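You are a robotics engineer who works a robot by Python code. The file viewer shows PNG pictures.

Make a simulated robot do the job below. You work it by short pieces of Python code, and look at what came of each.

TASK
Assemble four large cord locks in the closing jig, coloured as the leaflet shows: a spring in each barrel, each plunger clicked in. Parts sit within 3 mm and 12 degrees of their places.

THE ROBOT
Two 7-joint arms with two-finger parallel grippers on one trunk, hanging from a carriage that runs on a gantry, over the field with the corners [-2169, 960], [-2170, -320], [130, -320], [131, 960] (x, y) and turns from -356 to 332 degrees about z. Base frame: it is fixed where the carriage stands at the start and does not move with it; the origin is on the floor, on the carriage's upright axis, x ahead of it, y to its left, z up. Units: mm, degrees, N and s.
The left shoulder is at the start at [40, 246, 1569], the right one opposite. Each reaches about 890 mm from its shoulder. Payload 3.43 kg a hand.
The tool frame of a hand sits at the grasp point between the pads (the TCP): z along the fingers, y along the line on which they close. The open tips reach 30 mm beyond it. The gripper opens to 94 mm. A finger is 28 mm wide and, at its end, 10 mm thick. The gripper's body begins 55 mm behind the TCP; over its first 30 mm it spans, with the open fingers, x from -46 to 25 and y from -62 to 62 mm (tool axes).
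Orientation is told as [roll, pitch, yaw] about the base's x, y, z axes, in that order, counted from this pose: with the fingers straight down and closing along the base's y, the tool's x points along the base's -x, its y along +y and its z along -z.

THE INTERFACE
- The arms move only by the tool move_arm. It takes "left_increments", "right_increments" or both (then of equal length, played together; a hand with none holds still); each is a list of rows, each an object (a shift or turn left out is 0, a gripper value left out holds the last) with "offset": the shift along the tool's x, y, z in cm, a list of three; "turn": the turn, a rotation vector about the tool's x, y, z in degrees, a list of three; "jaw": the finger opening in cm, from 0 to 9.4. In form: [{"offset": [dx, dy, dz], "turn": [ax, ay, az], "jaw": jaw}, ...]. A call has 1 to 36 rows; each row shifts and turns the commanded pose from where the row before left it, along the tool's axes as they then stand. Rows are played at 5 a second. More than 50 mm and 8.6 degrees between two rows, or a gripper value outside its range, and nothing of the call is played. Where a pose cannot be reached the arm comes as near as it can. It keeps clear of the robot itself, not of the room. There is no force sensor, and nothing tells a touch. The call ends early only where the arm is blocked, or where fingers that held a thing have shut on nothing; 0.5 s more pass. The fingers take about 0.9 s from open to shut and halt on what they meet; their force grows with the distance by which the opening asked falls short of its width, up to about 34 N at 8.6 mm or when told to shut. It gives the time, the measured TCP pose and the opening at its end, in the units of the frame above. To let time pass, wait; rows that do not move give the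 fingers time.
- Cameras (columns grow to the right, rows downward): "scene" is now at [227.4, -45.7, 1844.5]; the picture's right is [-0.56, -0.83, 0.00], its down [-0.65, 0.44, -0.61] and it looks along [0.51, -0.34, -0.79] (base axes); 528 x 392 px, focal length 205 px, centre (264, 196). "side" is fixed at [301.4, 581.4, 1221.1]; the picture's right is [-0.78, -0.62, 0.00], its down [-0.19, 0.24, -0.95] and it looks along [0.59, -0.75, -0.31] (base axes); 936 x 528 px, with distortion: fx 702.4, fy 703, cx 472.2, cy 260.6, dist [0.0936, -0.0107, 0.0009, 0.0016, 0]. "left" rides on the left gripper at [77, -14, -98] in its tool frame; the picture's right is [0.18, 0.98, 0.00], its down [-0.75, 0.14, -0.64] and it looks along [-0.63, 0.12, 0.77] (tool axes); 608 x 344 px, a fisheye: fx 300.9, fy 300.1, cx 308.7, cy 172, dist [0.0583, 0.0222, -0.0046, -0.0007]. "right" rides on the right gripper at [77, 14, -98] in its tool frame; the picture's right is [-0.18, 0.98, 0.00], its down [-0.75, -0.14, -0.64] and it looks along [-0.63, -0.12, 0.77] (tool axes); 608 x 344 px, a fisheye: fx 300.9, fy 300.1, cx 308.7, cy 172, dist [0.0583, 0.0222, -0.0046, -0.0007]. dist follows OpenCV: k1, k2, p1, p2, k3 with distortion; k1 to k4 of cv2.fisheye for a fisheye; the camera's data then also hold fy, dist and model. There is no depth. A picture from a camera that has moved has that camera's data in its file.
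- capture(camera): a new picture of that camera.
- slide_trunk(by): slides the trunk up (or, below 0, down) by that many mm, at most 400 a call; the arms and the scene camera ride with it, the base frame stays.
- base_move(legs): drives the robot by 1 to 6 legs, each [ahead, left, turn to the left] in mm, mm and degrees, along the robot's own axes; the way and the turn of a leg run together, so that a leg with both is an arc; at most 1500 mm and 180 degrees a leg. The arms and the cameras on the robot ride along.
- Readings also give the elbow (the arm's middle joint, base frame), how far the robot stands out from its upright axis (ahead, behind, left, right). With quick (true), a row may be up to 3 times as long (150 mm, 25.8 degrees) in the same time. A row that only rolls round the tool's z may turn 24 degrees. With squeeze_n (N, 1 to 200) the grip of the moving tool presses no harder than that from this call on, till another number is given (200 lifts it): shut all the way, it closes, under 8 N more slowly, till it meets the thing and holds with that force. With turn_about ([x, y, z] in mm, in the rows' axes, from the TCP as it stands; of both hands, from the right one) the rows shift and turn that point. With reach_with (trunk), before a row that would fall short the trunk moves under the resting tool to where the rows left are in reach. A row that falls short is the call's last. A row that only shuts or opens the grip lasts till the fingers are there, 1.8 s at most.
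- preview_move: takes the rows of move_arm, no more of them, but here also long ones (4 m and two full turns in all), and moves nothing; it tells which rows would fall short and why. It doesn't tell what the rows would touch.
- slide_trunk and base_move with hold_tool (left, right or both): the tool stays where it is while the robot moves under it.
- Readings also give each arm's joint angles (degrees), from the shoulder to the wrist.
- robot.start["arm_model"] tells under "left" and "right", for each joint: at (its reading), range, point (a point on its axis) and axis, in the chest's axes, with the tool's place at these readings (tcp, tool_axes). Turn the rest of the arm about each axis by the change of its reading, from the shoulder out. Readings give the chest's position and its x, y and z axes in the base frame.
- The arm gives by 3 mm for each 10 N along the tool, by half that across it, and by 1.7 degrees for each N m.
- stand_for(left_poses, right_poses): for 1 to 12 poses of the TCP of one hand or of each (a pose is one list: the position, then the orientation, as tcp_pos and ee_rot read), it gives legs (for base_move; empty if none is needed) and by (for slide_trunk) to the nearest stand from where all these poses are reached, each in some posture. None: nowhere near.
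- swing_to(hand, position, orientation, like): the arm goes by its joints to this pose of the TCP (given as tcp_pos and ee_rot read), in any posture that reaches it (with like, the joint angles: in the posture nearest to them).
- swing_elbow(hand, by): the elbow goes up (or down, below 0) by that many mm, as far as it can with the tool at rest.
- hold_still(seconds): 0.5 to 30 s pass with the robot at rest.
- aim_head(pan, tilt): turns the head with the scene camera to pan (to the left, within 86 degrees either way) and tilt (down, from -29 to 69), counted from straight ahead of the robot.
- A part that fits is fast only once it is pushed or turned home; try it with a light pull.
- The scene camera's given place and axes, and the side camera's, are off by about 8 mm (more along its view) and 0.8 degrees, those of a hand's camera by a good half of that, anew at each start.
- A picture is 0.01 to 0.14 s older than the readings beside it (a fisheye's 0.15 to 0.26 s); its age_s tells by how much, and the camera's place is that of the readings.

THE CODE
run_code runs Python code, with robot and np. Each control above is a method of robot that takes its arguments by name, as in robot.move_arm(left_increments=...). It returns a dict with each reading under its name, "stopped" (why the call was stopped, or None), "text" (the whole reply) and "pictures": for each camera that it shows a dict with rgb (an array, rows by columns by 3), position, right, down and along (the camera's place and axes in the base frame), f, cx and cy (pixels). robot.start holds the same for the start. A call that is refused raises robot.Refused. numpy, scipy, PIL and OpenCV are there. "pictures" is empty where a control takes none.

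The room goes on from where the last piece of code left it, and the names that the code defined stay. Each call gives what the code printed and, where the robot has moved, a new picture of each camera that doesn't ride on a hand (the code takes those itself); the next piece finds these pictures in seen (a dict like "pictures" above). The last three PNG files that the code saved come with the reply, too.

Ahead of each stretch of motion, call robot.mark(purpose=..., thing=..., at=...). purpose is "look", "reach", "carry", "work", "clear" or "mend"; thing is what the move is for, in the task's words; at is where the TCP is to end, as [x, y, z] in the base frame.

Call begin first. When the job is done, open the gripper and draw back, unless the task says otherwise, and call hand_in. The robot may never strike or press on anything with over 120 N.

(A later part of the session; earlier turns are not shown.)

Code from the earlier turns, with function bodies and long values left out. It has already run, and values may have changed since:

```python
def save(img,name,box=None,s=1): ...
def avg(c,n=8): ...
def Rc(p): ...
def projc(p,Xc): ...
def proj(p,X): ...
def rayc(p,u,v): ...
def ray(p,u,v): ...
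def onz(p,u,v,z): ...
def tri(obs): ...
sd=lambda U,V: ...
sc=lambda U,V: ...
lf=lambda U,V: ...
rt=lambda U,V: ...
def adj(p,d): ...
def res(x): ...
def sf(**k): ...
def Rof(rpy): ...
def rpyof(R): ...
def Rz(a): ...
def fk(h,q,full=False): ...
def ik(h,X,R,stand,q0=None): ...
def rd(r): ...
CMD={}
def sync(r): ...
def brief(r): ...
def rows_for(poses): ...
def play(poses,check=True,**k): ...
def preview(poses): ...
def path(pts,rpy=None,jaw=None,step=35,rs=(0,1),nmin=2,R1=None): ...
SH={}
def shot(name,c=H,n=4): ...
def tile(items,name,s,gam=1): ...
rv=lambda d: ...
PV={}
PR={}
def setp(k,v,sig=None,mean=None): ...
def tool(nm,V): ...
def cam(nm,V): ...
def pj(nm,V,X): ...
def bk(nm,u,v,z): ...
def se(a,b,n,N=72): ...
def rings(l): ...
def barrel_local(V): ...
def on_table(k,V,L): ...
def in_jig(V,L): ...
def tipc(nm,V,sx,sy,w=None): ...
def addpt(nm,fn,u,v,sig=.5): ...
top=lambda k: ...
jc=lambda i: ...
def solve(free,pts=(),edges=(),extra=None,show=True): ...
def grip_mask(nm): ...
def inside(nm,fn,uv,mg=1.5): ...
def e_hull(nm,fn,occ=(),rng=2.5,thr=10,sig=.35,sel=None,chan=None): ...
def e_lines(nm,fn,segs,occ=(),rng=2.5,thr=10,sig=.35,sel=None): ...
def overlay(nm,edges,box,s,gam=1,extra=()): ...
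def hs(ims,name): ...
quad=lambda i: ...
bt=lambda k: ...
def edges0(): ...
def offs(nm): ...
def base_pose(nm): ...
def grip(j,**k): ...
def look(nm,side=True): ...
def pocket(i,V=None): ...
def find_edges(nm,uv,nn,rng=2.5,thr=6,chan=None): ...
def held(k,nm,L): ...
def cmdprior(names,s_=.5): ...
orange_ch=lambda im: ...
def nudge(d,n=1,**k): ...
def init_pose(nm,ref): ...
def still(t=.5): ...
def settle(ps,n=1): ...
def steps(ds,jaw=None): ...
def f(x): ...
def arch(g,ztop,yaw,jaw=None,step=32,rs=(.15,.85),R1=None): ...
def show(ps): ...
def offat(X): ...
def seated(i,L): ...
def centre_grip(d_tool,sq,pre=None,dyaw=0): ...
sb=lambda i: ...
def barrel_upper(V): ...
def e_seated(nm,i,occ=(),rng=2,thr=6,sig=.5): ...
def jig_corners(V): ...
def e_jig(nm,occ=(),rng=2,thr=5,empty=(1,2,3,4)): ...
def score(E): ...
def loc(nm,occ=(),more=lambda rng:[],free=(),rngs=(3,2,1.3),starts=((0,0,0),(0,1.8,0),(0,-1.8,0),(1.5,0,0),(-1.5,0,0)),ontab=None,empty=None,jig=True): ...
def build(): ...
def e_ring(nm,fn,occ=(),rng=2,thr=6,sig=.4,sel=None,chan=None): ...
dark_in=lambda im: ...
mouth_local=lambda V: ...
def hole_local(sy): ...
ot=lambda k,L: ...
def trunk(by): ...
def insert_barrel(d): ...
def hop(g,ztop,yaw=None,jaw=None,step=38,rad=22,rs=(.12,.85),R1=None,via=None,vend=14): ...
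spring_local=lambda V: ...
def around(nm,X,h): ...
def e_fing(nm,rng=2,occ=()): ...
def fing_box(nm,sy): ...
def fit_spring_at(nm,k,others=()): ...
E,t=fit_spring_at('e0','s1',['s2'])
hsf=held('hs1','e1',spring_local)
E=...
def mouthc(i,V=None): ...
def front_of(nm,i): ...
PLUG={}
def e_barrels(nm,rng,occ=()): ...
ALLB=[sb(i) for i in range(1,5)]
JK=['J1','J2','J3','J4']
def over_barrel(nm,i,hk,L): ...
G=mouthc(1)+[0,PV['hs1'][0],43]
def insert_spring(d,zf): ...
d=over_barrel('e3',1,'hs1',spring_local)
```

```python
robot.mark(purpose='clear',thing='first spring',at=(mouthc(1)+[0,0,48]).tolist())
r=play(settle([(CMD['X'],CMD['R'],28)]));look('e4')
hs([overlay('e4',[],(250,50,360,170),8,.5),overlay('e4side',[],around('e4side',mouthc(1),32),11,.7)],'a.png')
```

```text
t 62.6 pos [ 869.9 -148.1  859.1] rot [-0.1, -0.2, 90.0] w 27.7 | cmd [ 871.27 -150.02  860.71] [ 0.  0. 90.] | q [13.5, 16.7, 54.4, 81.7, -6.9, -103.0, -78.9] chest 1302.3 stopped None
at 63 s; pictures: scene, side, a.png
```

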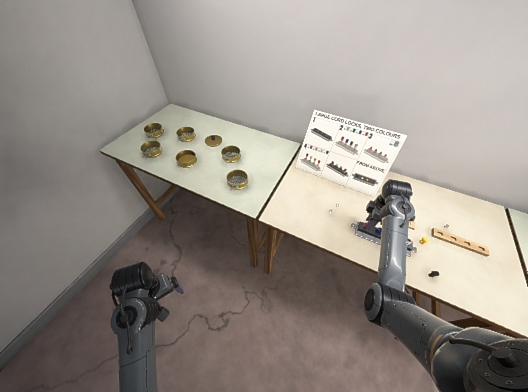

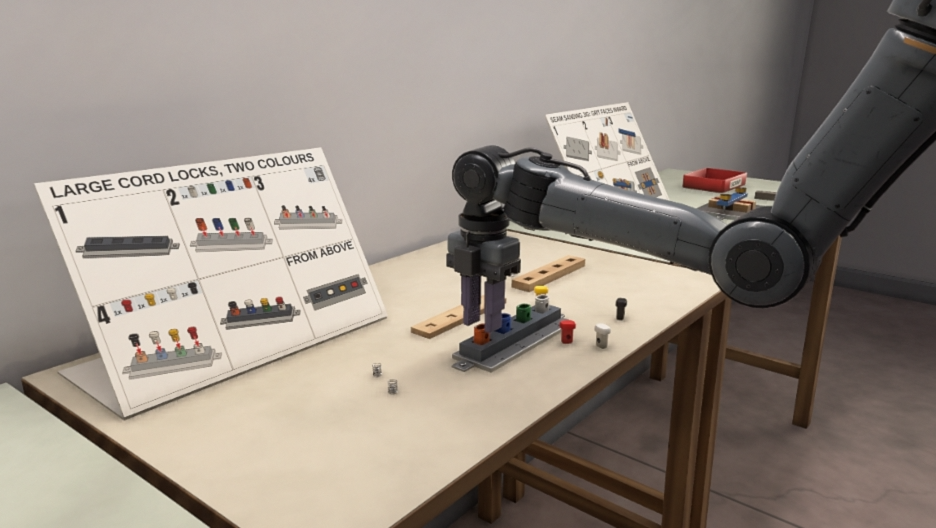

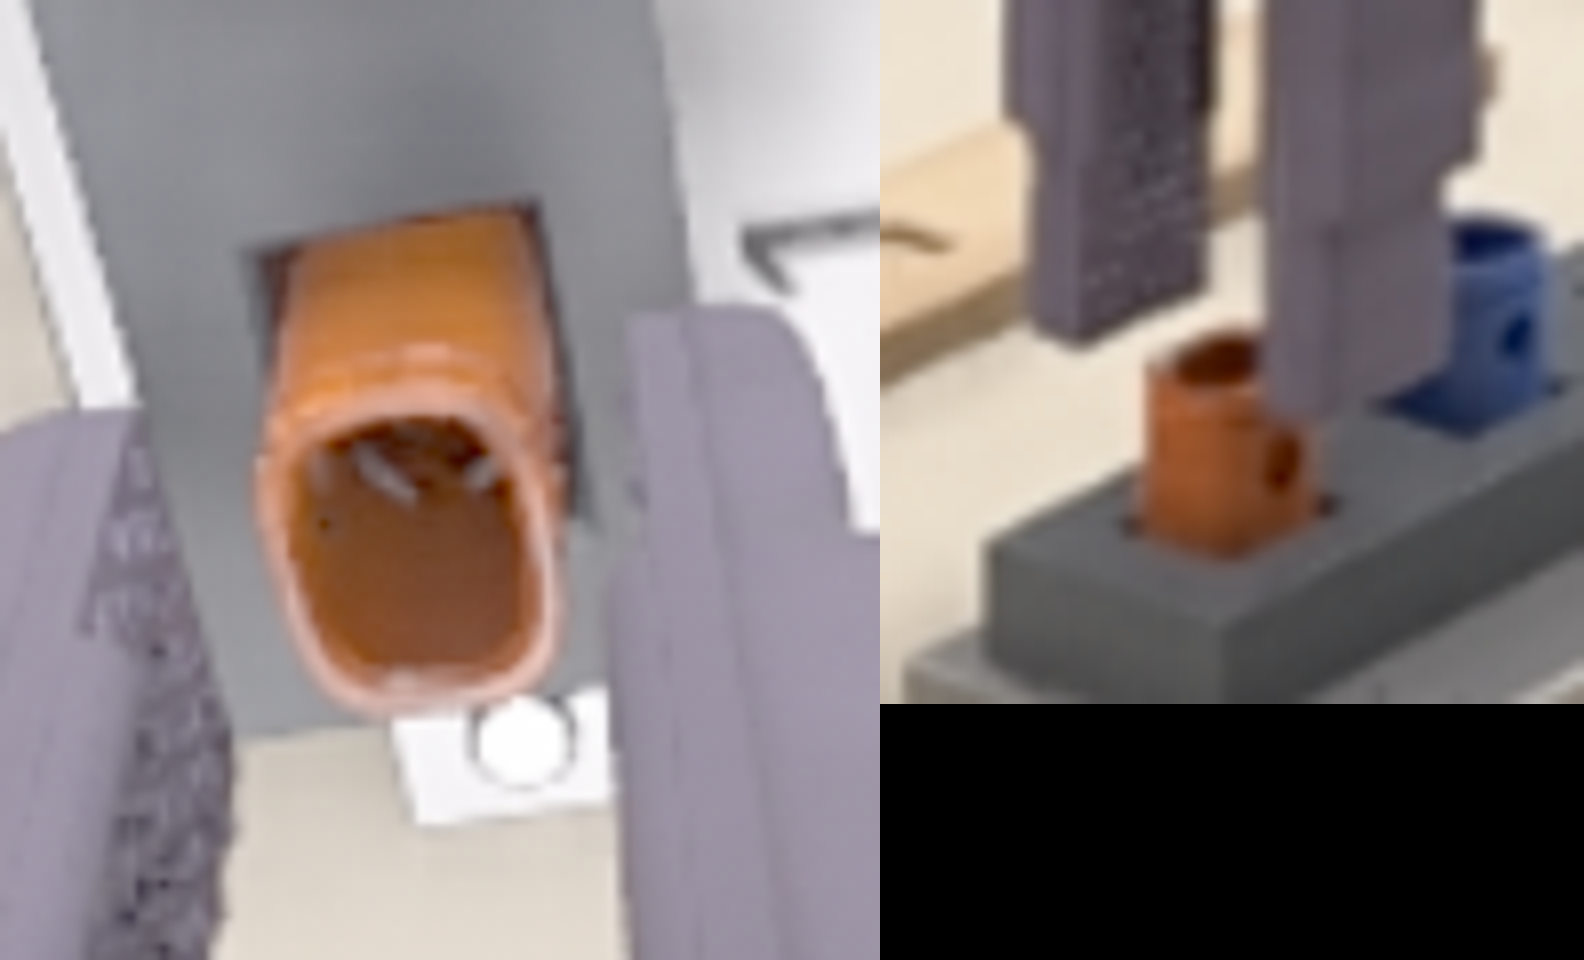

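```python
def check_spring(nm,i,zf=3):
    E=loc(nm,ALLB,lambda rng:e_barrels(nm,rng),JK)
    ring=lambda z:seated(i,rings([(6,6,2,z)]))(PV)
    u,v=pj(nm,PV,mouthc(i))[0].astype(int);box=(int(u-35),int(max(0,v-38)),int(u+35),int(max(0,v-38)+76))
    hs([overlay(nm,[],box,11,.55),overlay(nm,E,box,11,.55,extra=[ring(zf),ring(zf+16)])],'b.png');print('J',PV['J%d'%i]);return E
G=np.r_[PV['s2'][:2],PV['tab'][0]+40]
robot.mark(purpose='reach',thing='second spring',at=G.tolist())
c=CMD['X'];r=play(settle(path([[c[0],c[1],876],[877,-111,876]],step=20)));look('e5')
Ee5=check_spring('e5',1)
```

```text
t 63.9 pos [ 875.3 -109.   874.3] rot [-0.1, -0.1, 89.9] w 27.7 | cmd [ 877. -111.  876.] [ 0.  0. 90.] | q [16.3, 17.5, 49.5, 80.8, -6.1, -104.5, -75.4] chest 1302.3 stopped None
e5 offs [-0.26  1.93 -3.01] [ 0.04 -0.07 -0.09] dT [ 0.57 -0.12 -0.87  0.02 -0.03  0.04] rms [(94, 0.25), (57, 0.18)]
J [  0.08   0.54 -13.52  -0.22   0.06  -0.27]
at 64 s; pictures: scene, side, b.png
```

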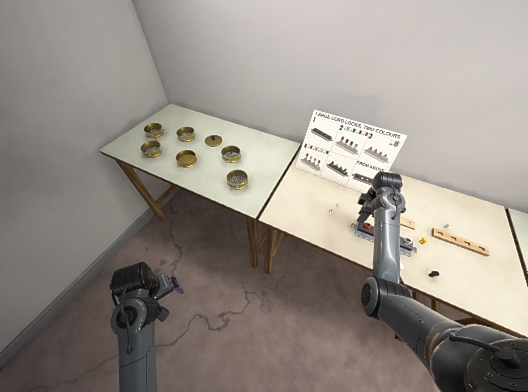

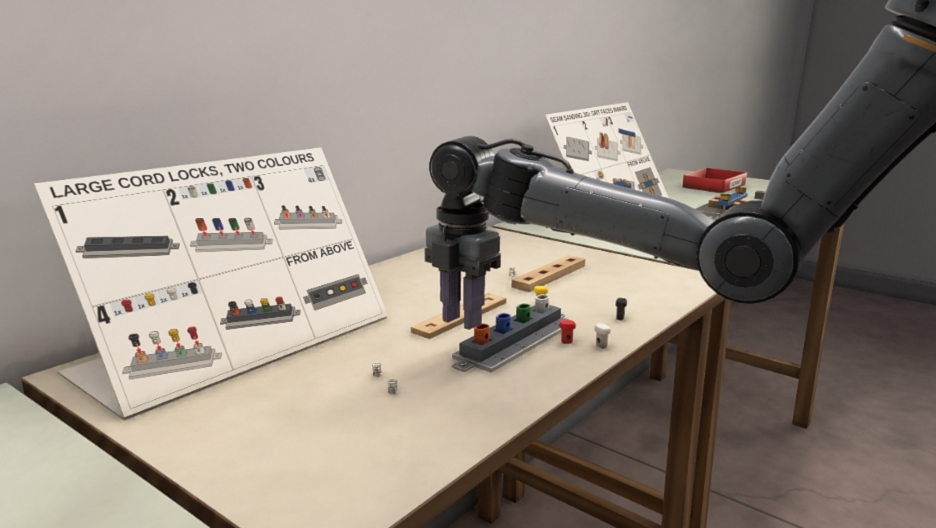

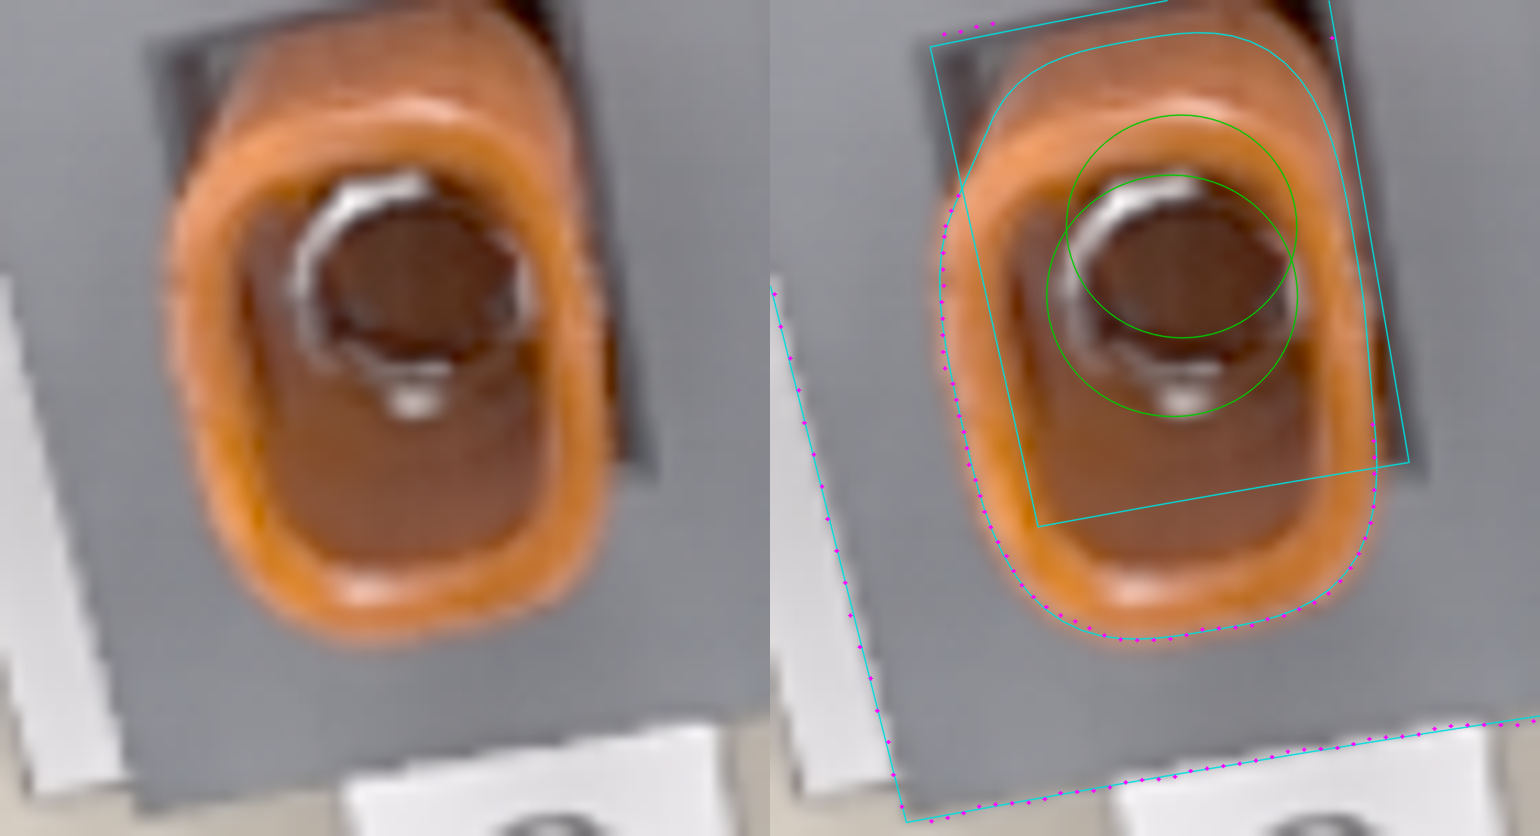

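```python
def keepJ(i): PR['J%d'%i]=(PV['J%d'%i].copy(),np.array([.2,.2,.2,.2,.2,.8]))
keepJ(1)
def fing_box(nm,sy):
    w=SH[nm]['w']/2;L=np.array([[x,sy*(w+y),z] for x,y in[(-13.9,.5),(13.9,.5),(-14,9.3),(14,9.3),(-13,10.3),(13,10.3)] for z in(5,30.8)])
    def fn(V): X,R=tool(nm,V);return X+L@R.T
    return fn
def glide(g,yaw=None,jaw=None,step=30,R1=None):
    c=CMD['X'];return path([[.3*c[0]+.7*g[0],.3*c[1]+.7*g[1],c[2]],[g[0],g[1],c[2]],[g[0],g[1],(c[2]+g[2])/2],g],None if yaw is None else [0,0,yaw],jaw=jaw,step=step,rs=(0,.8),R1=R1)
def show_pick(nm,E,X): hs([overlay(nm,E,(180,0,380,200),5),overlay(nm+'side',E,around(nm+'side',X,32),9)],'a.png')
r=play(settle(glide(G-[-.7,1.6,-2.3])));look('f0')
E,t=fit_spring_at('f0','s2',['s3']);show_pick('f0',E,G-[0,0,22])
```

```text
t 65.8 pos [894.6  10.8 817.1] rot [-0.1, -0.1, 90.0] w 27.7 | cmd [895.64   8.67 820.33] [ 0.  0. 90.] | q [27.1, 20.3, 34.2, 57.1, -3.3, -90.4, -65.4] chest 1302.3 stopped None
f0 offs [ 0.12  1.87 -3.54] [ 0.18 -0.16  0.05] dT [ 0.54 -0.49  0.07  0.09 -0.06  0.04] rms [(56, 0.51), (68, 0.47), (19, 0.38), (21, 0.3)]
spring foot in tool [ 0.78  0.31 38.75] [-0.16 -0.18 90.05] [array([895.56,   9.88,   0.  ]), array([946.31, -11.04,  -0.  ])]
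at 66 s; pictures: scene, side, a.png
```

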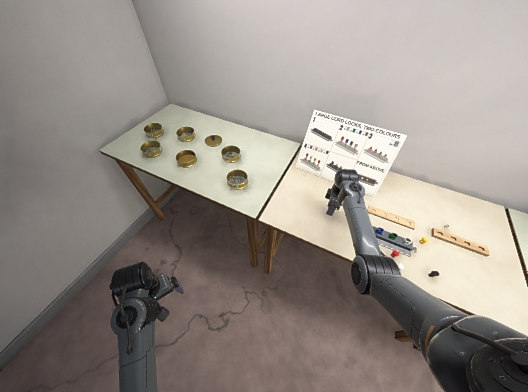

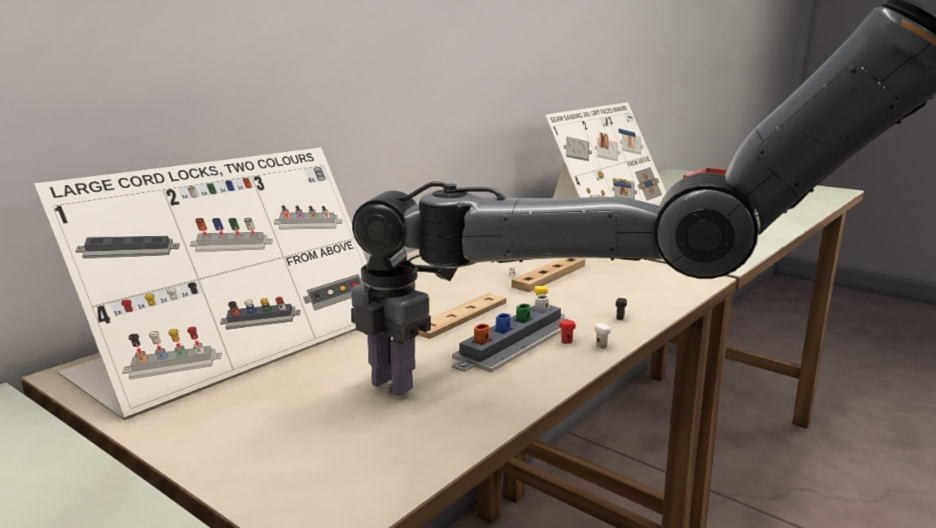

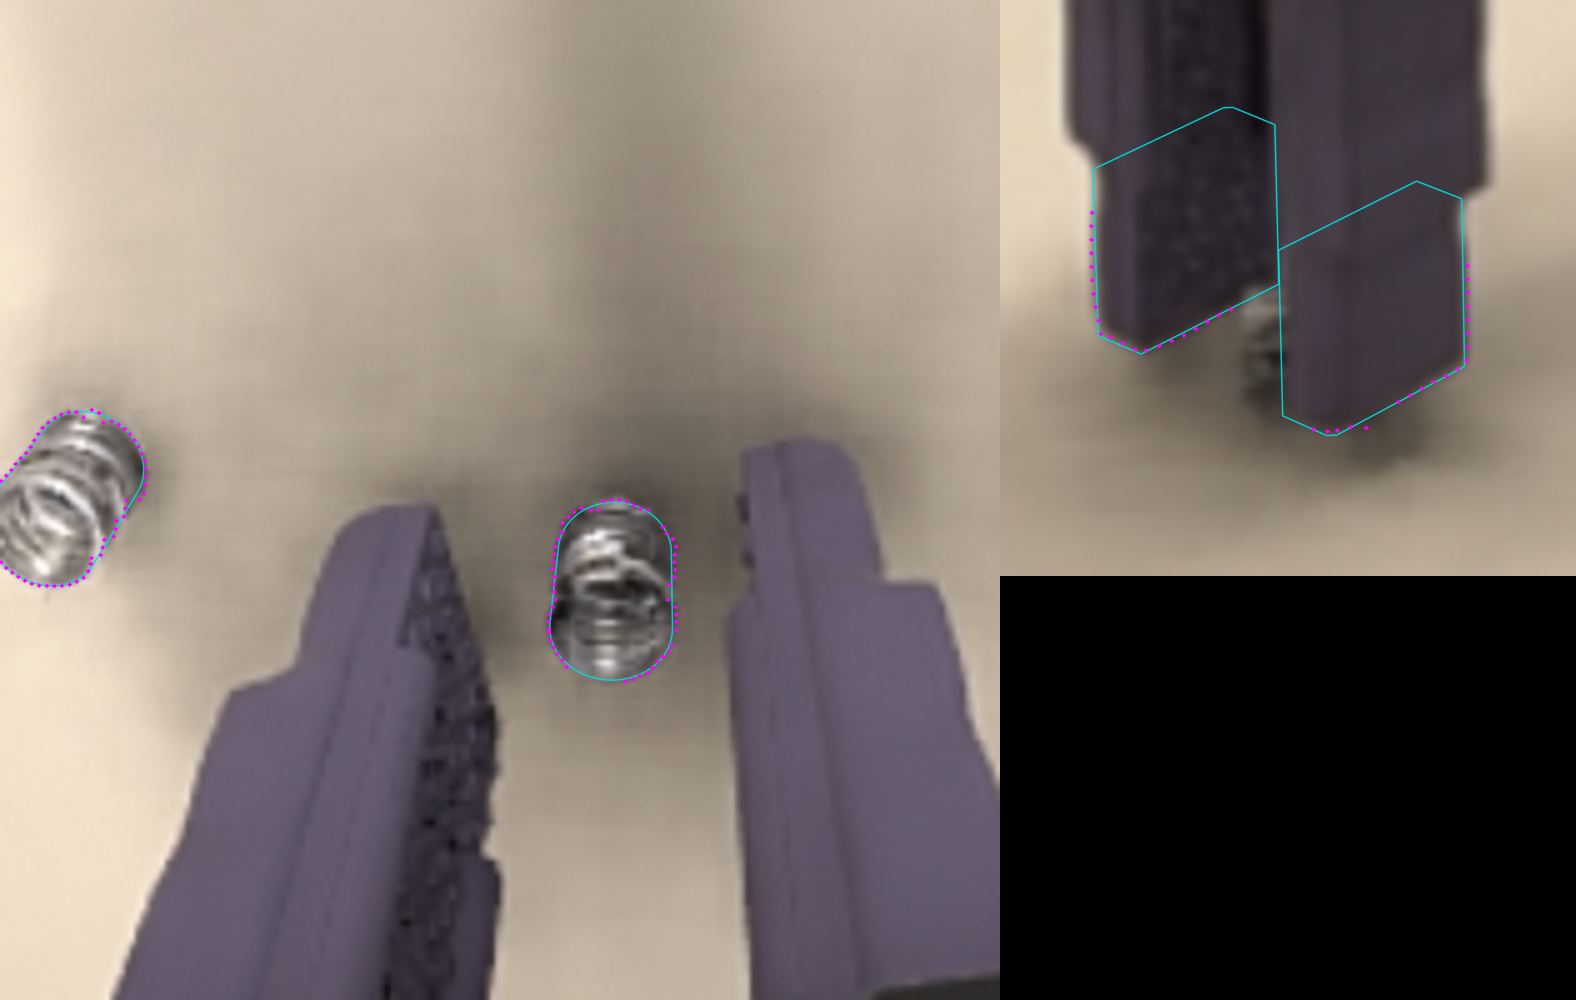

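```python
PV['spr'][0]=5.9
def fit_held_spring(nm,k,x0=0):
    setp(k,[x0,0,40,0,0,0],[1,.2,.5,.5,1,.01]);f=held(k,nm,spring_local)
    for rng in (3,2,1.3):
        E=[e_hull(nm,f,rng=rng,sig=.6)];solve([k],[],E,show=rng<1.5)
r=centre_grip([0,t[1],t[2]-40],8);assert 10.5<r['right_gripper_width']<13
G=mouthc(2)+[0,t[0],43]
robot.mark(purpose='carry',thing='second spring',at=(G-[0,0,12]).tolist())
r=play(settle(hop(G-[-.2,2,-3.1],886,90)));look('f1')
fit_held_spring('f1','hs2',t[0]);d=over_barrel('f1',2,'hs2',spring_local)
```

```text
t 67.6 pos [895.1  11.  819.4] rot [-0.1, -0.2, 90.0] w 12.1 | cmd [895.33   8.67 821.58] [ 0.  0. 90.] | q [27.1, 20.3, 34.2, 57.4, -3.4, -90.6, -65.4] chest 1302.2 stopped None
t 70.9 pos [ 869.7 -197.6  868.6] rot [-0.1, -0.2, 90.0] w 12.1 | cmd [ 871.37 -200.06  871.7 ] [ 0.  0. 90.] | q [12.4, 17.4, 61.8, 83.5, -11.3, -104.8, -81.8] chest 1302.3 stopped None
hs2 [ 0.78 -0.02 40.06  0.05 -0.29 -0.  ] +- [0.25 0.13 0.47 0.5  0.98 0.01]
f1 offs [-0.73  1.84 -4.05] [ 0.09 -0.01 -0.05] dT [ 0.5  -0.6  -0.3  -0.05  0.08 -0.09] rms [(77, 0.23), (4, 0.27), (49, 0.37), (14, 0.38), (16, 0.55)]
J [ -0.09   0.04 -13.6   -0.01  -0.02  -0.08] foot - mouth [-0.4  -0.13  1.99]
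at 71 s; pictures: scene, side, a.png
```

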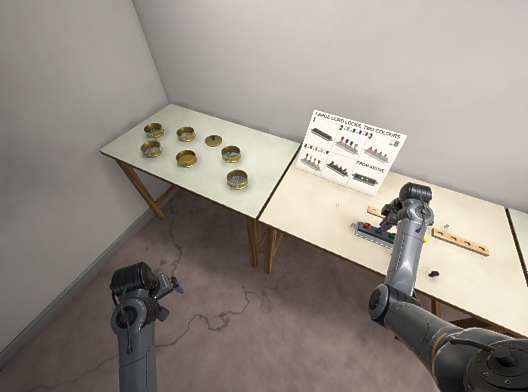

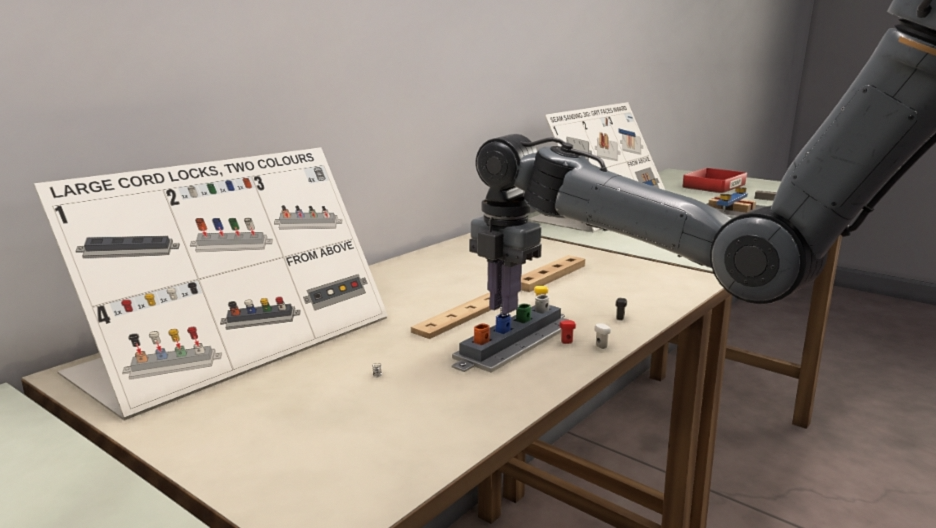

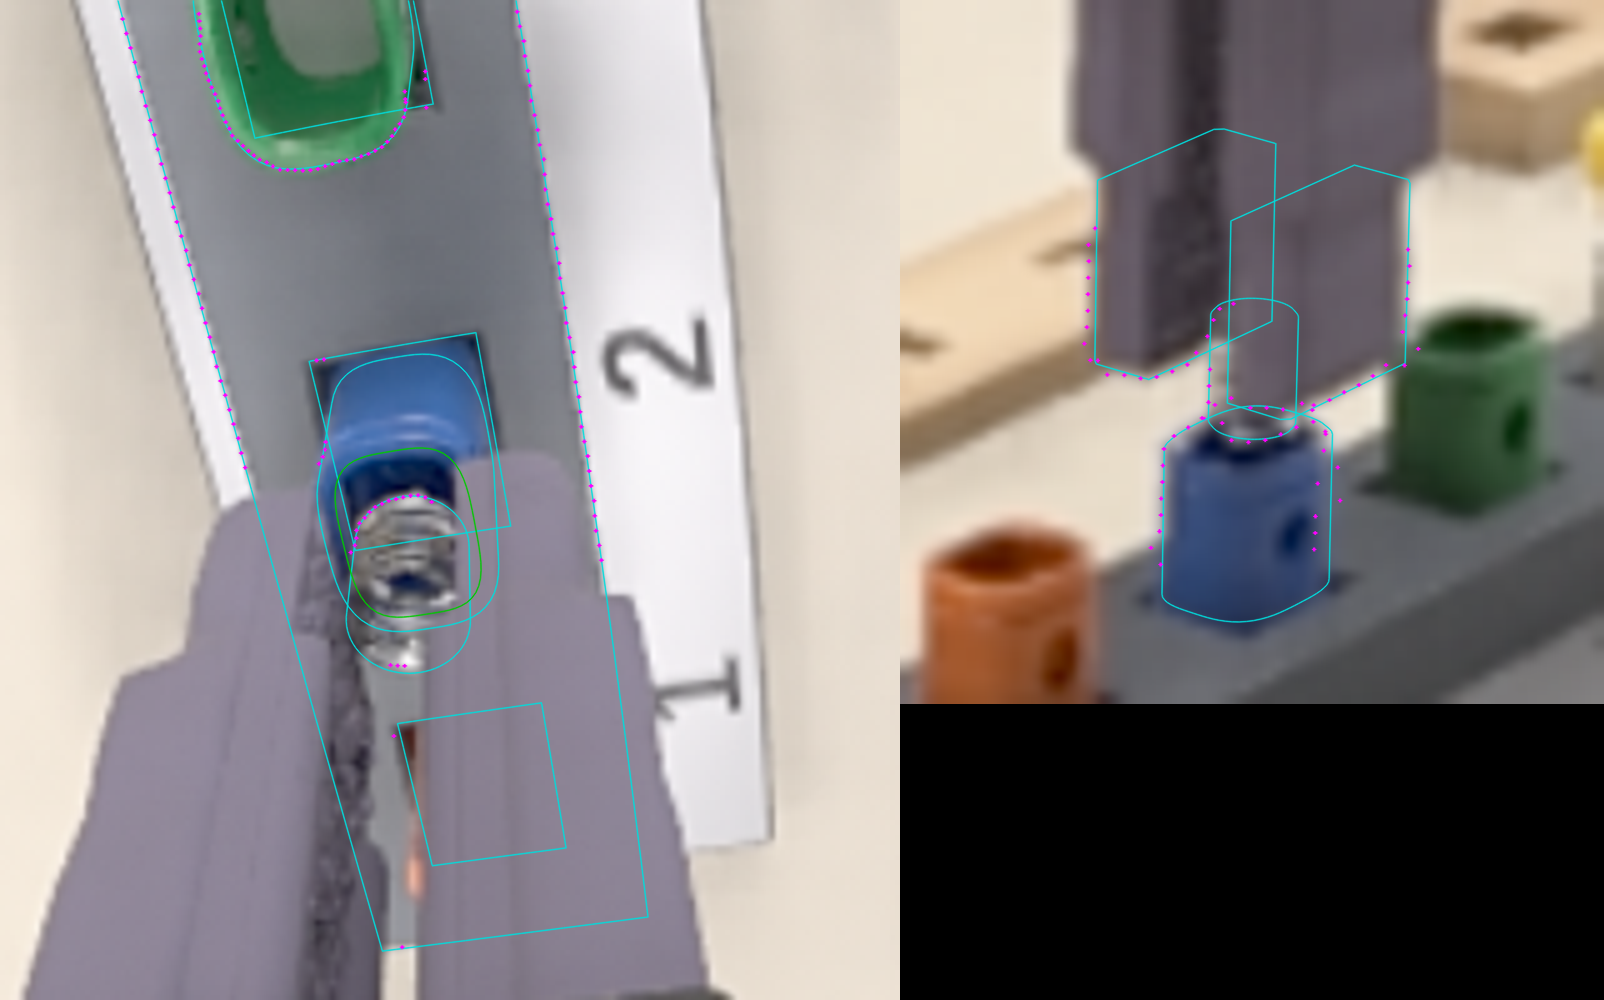

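```python
r=insert_spring(d,PV['hs2'][2]);look('f2')
fit_held_spring('f2','hs2b',PV['hs2'][0]);d=over_barrel('f2',2,'hs2',spring_local)
ok=d[2]<-6.3 and abs(PV['hs2b'][0]-PV['hs2'][0])<.8 and abs(d[1])<1.6
print(ok)
if ok:
    robot.mark(purpose='clear',thing='second spring',at=(mouthc(2)+[0,0,48]).tolist())
    r=grip(28)
    G=np.r_[PV['s3'][:2],PV['tab'][0]+40]
    robot.mark(purpose='reach',thing='third spring',at=G.tolist())
    c=CMD['X'];r=play(settle(path([[c[0],c[1],877],[882,-162,877]],step=20)));look('f3')
    Ef3=check_spring('f3',2)
```

```text
t 72.4 pos [ 870.6 -198.   858.9] rot [-0.1, -0.2, 90.0] w 12.1 | cmd [ 871.77 -199.93  861.65] [ 0.  0. 90.] | q [12.2, 17.4, 61.7, 82.2, -11.3, -103.4, -81.6] chest 1302.3 stopped None
hs2b [ 2.05 -0.04 39.95 -0.1   0.43  0.  ] +- [0.26 0.14 0.45 0.46 0.86 0.01]
f2 offs [-0.44  1.32 -3.77] [-0.04 -0.06 -0.  ] dT [ 1.01 -0.84 -1.04 -0.13  0.02  0.01] rms [(75, 0.14), (3, 0.09), (55, 0.42), (9, 0.48), (15, 0.45)]
J [  0.05   0.18 -13.54  -0.06   0.01   0.05] foot - mouth [ 0.16 -0.79 -7.85]
False
at 72 s; pictures: scene, side, a.png
```

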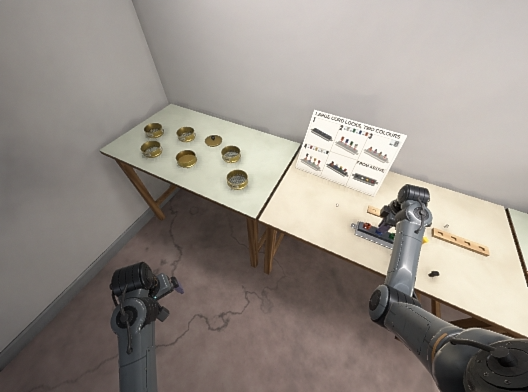

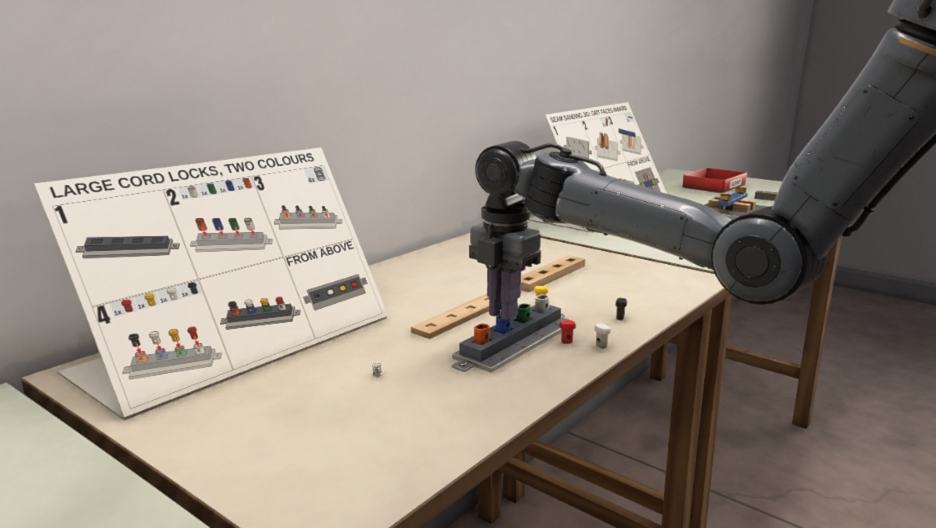

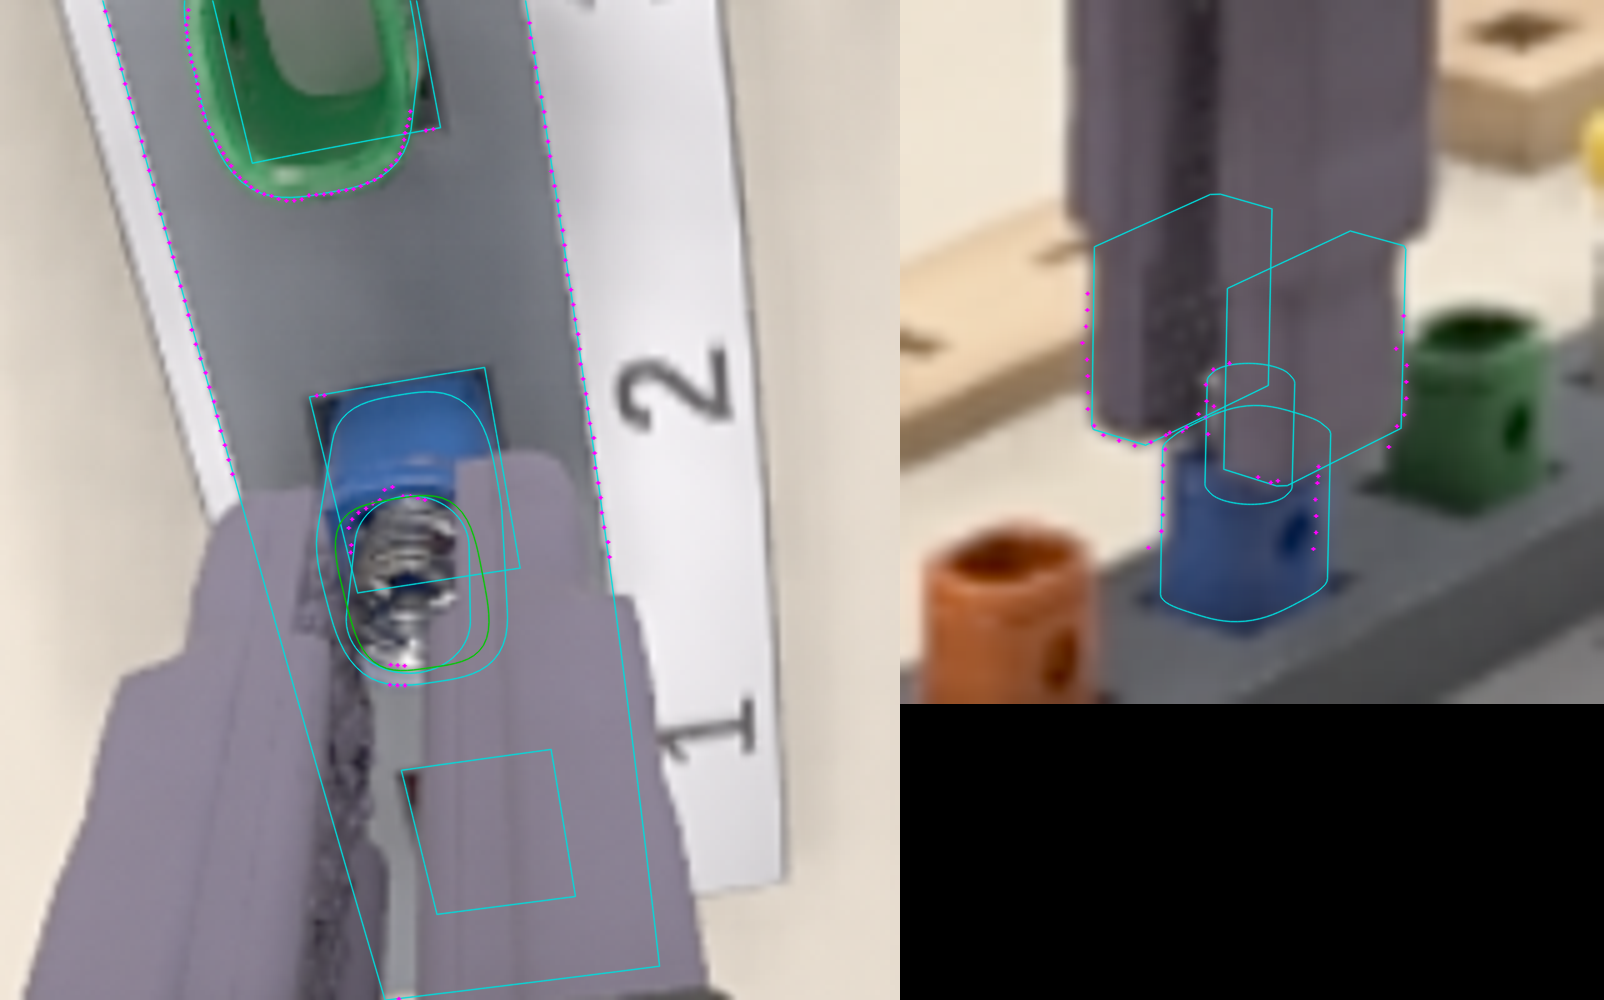

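```python
robot.mark(purpose='clear',thing='second spring',at=(mouthc(2)+[0,0,48]).tolist())
r=grip(28)
G=np.r_[PV['s3'][:2],PV['tab'][0]+40]
robot.mark(purpose='reach',thing='third spring',at=G.tolist())
c=CMD['X'];r=play(settle(path([[c[0],c[1],877],[882,-162,877]],step=20)));look('f3')
Ef3=check_spring('f3',2)
```

```text
t 73.2 pos [ 870.6 -198.2  858.9] rot [-0.1, -0.2, 90.0] w 27.7 | cmd [ 871.77 -199.93  861.65] [ 0.  0. 90.] | q [12.1, 17.4, 61.7, 82.2, -11.3, -103.4, -81.6] chest 1302.3 stopped None
t 74.5 pos [ 880.1 -160.2  874.7] rot [-0.1, -0.1, 90.0] w 27.7 | cmd [ 882. -162.  877.] [ 0.  0. 90.] | q [14.9, 18.4, 56.6, 81.3, -10.3, -104.8, -78.1] chest 1302.2 stopped None
f3 offs [-1.56  1.59 -3.45] [ 0.06 -0.07 -0.  ] dT [ 0.37 -1.25 -0.89  0.01 -0.01  0.03] rms [(87, 0.16), (27, 0.44), (58, 0.25)]
J [  0.04   0.42 -13.59  -0.18   0.    -0.9 ]
at 75 s; pictures: scene, side, b.png
```

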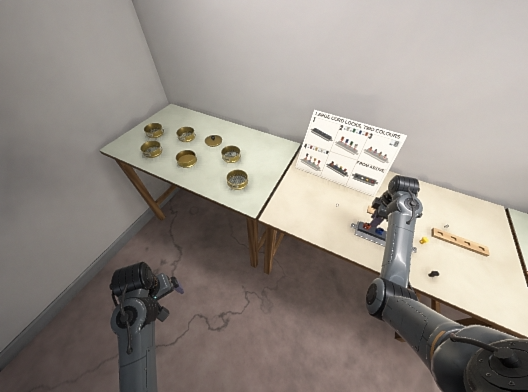

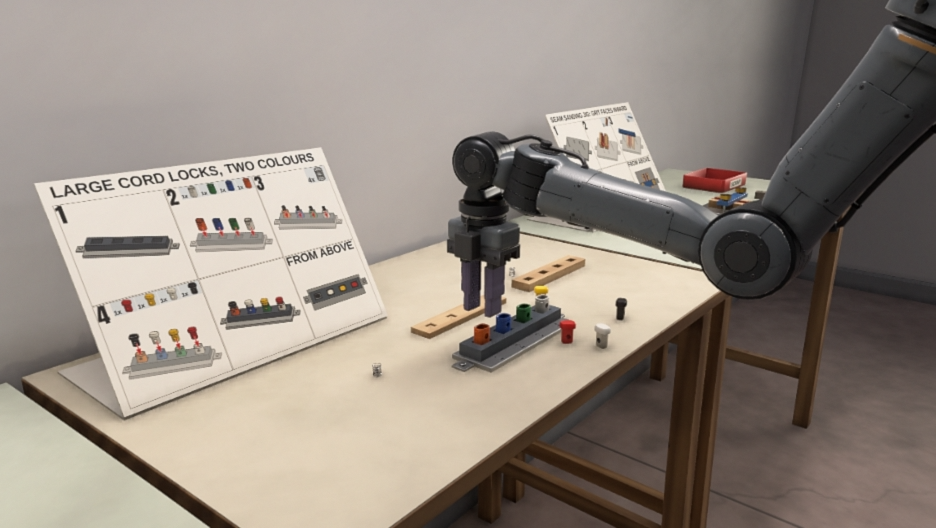

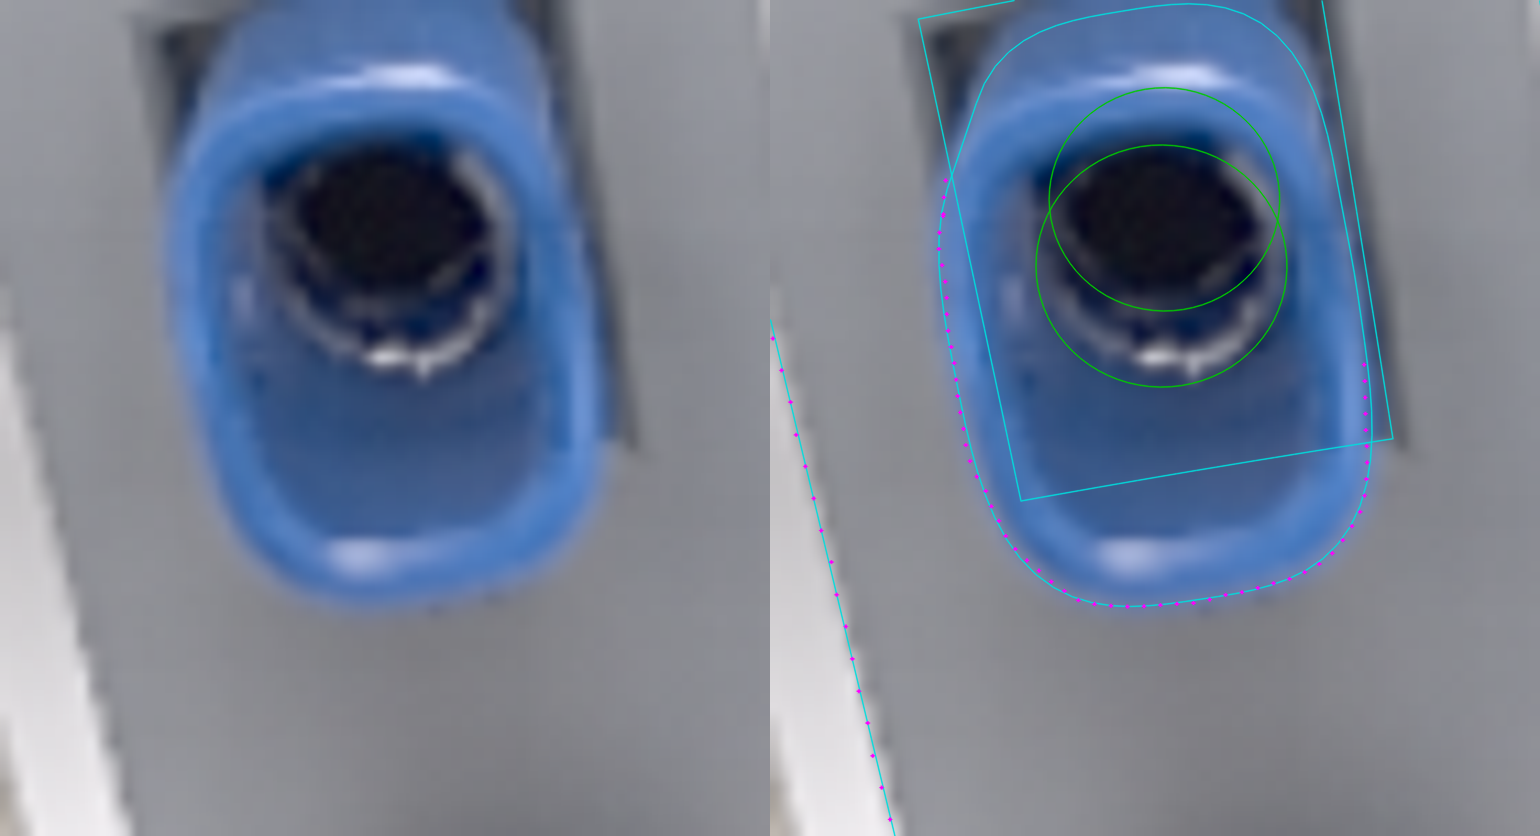

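```python
keepJ(2)
ps=glide(G-[0,1.8,-3]);preview(ps)
r=play(settle(ps));look('g0')
setp('s3',PV['s3'],[.4,.4,.01]);E,t=fit_spring_at('g0','s3');show_pick('g0',E,G-[0,0,22])
```

```text
every row is in reach
t 76.9 pos [944.9 -10.2 818.4] rot [-0.1, -0.2, 90.0] w 27.7 | cmd [946.31 -12.84 821.03] [ 0.  0. 90.] | q [35.1, 28.4, 33.2, 39.7, -5.8, -83.6, -66.4] chest 1302.3 stopped None
g0 offs [-1.51  3.03 -2.53] [ 0.11 -0.08  0.01] dT [ 0.13 -0.17  0.29  0.04 -0.    0.01] rms [(58, 0.5), (19, 0.27), (19, 0.25)]
spring foot in tool [ 1.53 -0.86 40.47] [-0.08 -0.11 90.01] [array([945.72, -11.26,  -0.  ])]
at 77 s; pictures: scene, side, a.png
```

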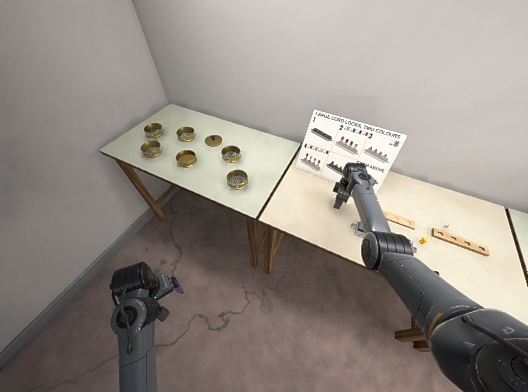

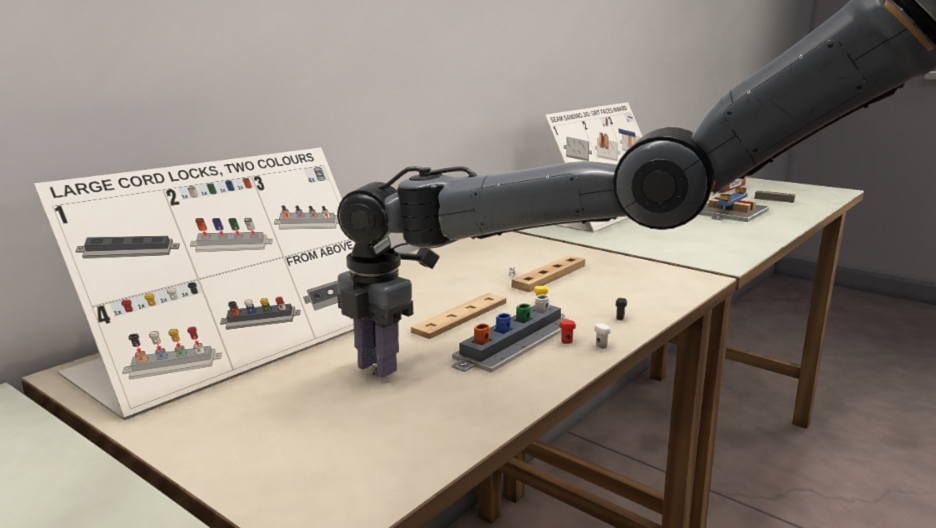

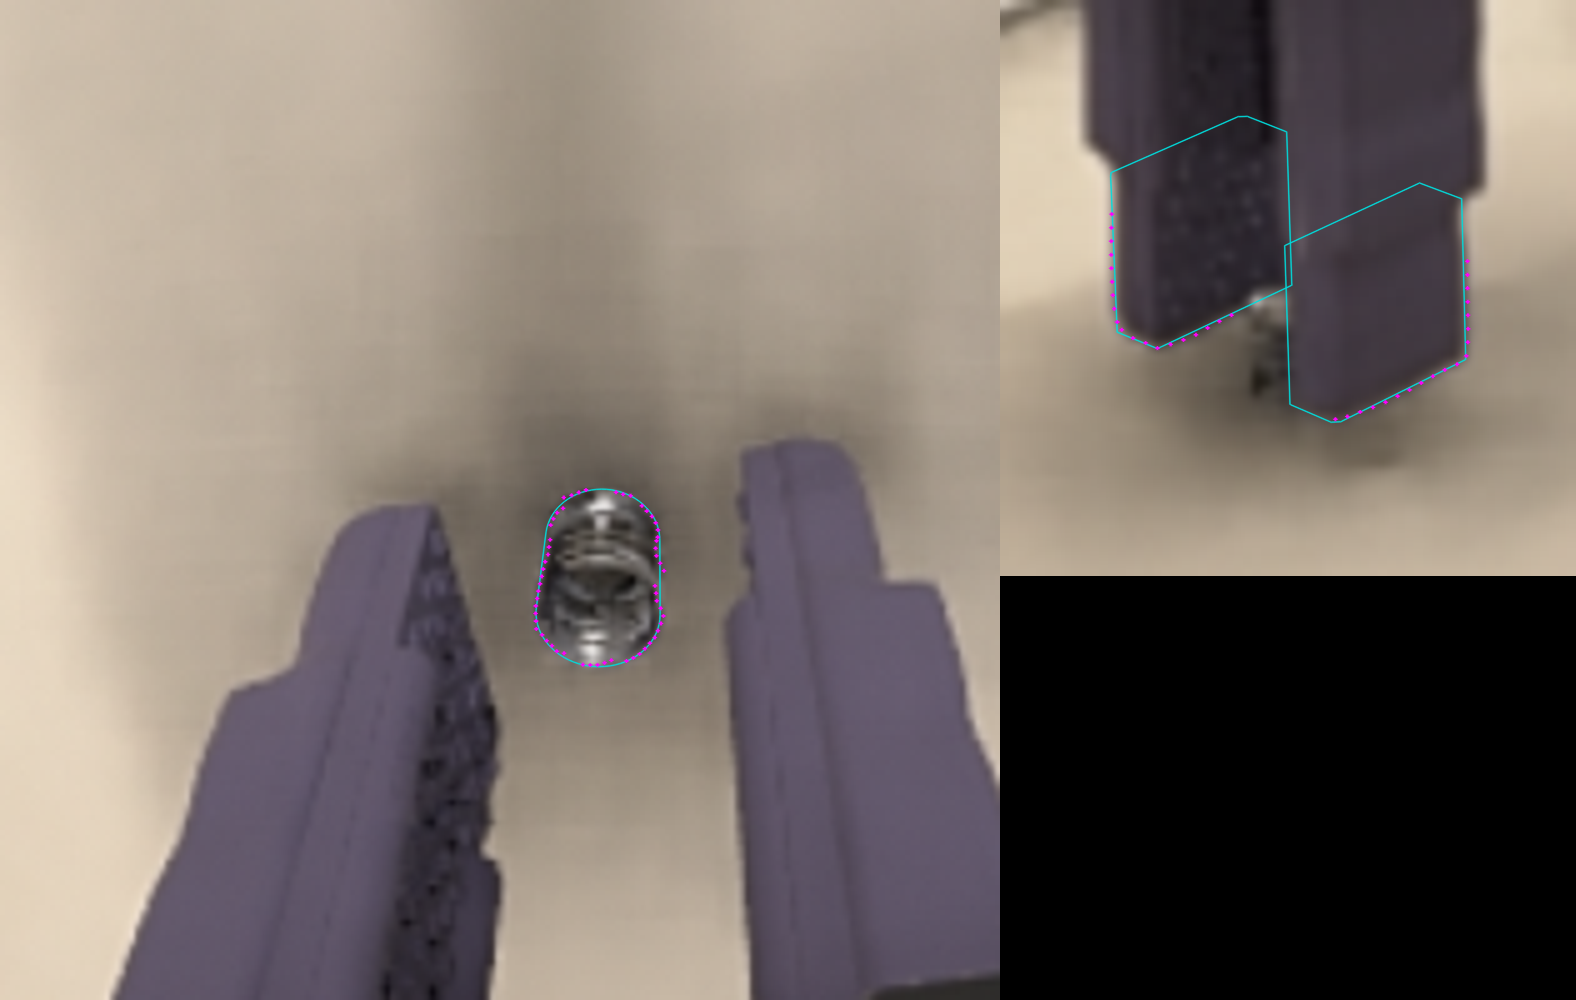

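```python
r=centre_grip([.5*t[0],t[1],t[2]-40],8);assert 10.5<r['right_gripper_width']<13
G=mouthc(3)+[0,.5*t[0],43]
robot.mark(purpose='carry',thing='third spring',at=(G-[0,0,12]).tolist())
r=play(settle(hop(G-[0,1.6,-3.6],886,90)));look('g1')
fit_held_spring('g1','hs3',.5*t[0]);d=over_barrel('g1',3,'hs3',spring_local)
```

```text
t 78.7 pos [947.4 -11.6 818.4] rot [-0.1, -0.2, 90.0] w 11.8 | cmd [947.16 -13.6  820.56] [ 0.  0. 90.] | q [35.6, 28.8, 33.0, 38.7, -5.8, -83.1, -66.6] chest 1302.3 stopped None
t 82.0 pos [ 871.  -249.9  870. ] rot [0.0, -0.2, 90.0] w 11.8 | cmd [ 871.11 -251.51  872.2 ] [ 0.  0. 90.] | q [10.8, 19.1, 67.7, 82.9, -11.2, -104.9, -87.7] chest 1302.3 stopped None
hs3 [ 0.04 -0.05 39.92  0.   -0.13  0.  ] +- [0.26 0.15 0.47 0.47 0.94 0.01]
g1 offs [ 0.09  0.7  -2.79] [-0.    0.01 -0.03] dT [ 0.33 -1.06 -0.12 -0.12  0.03 -0.03] rms [(74, 0.16), (5, 0.58), (48, 0.19), (13, 0.28), (15, 0.5)]
J [ -0.22   0.08 -13.6   -0.02  -0.06  -0.2 ] foot - mouth [ 0.39 -0.27  3.89]
at 82 s; pictures: scene, side, a.png
```

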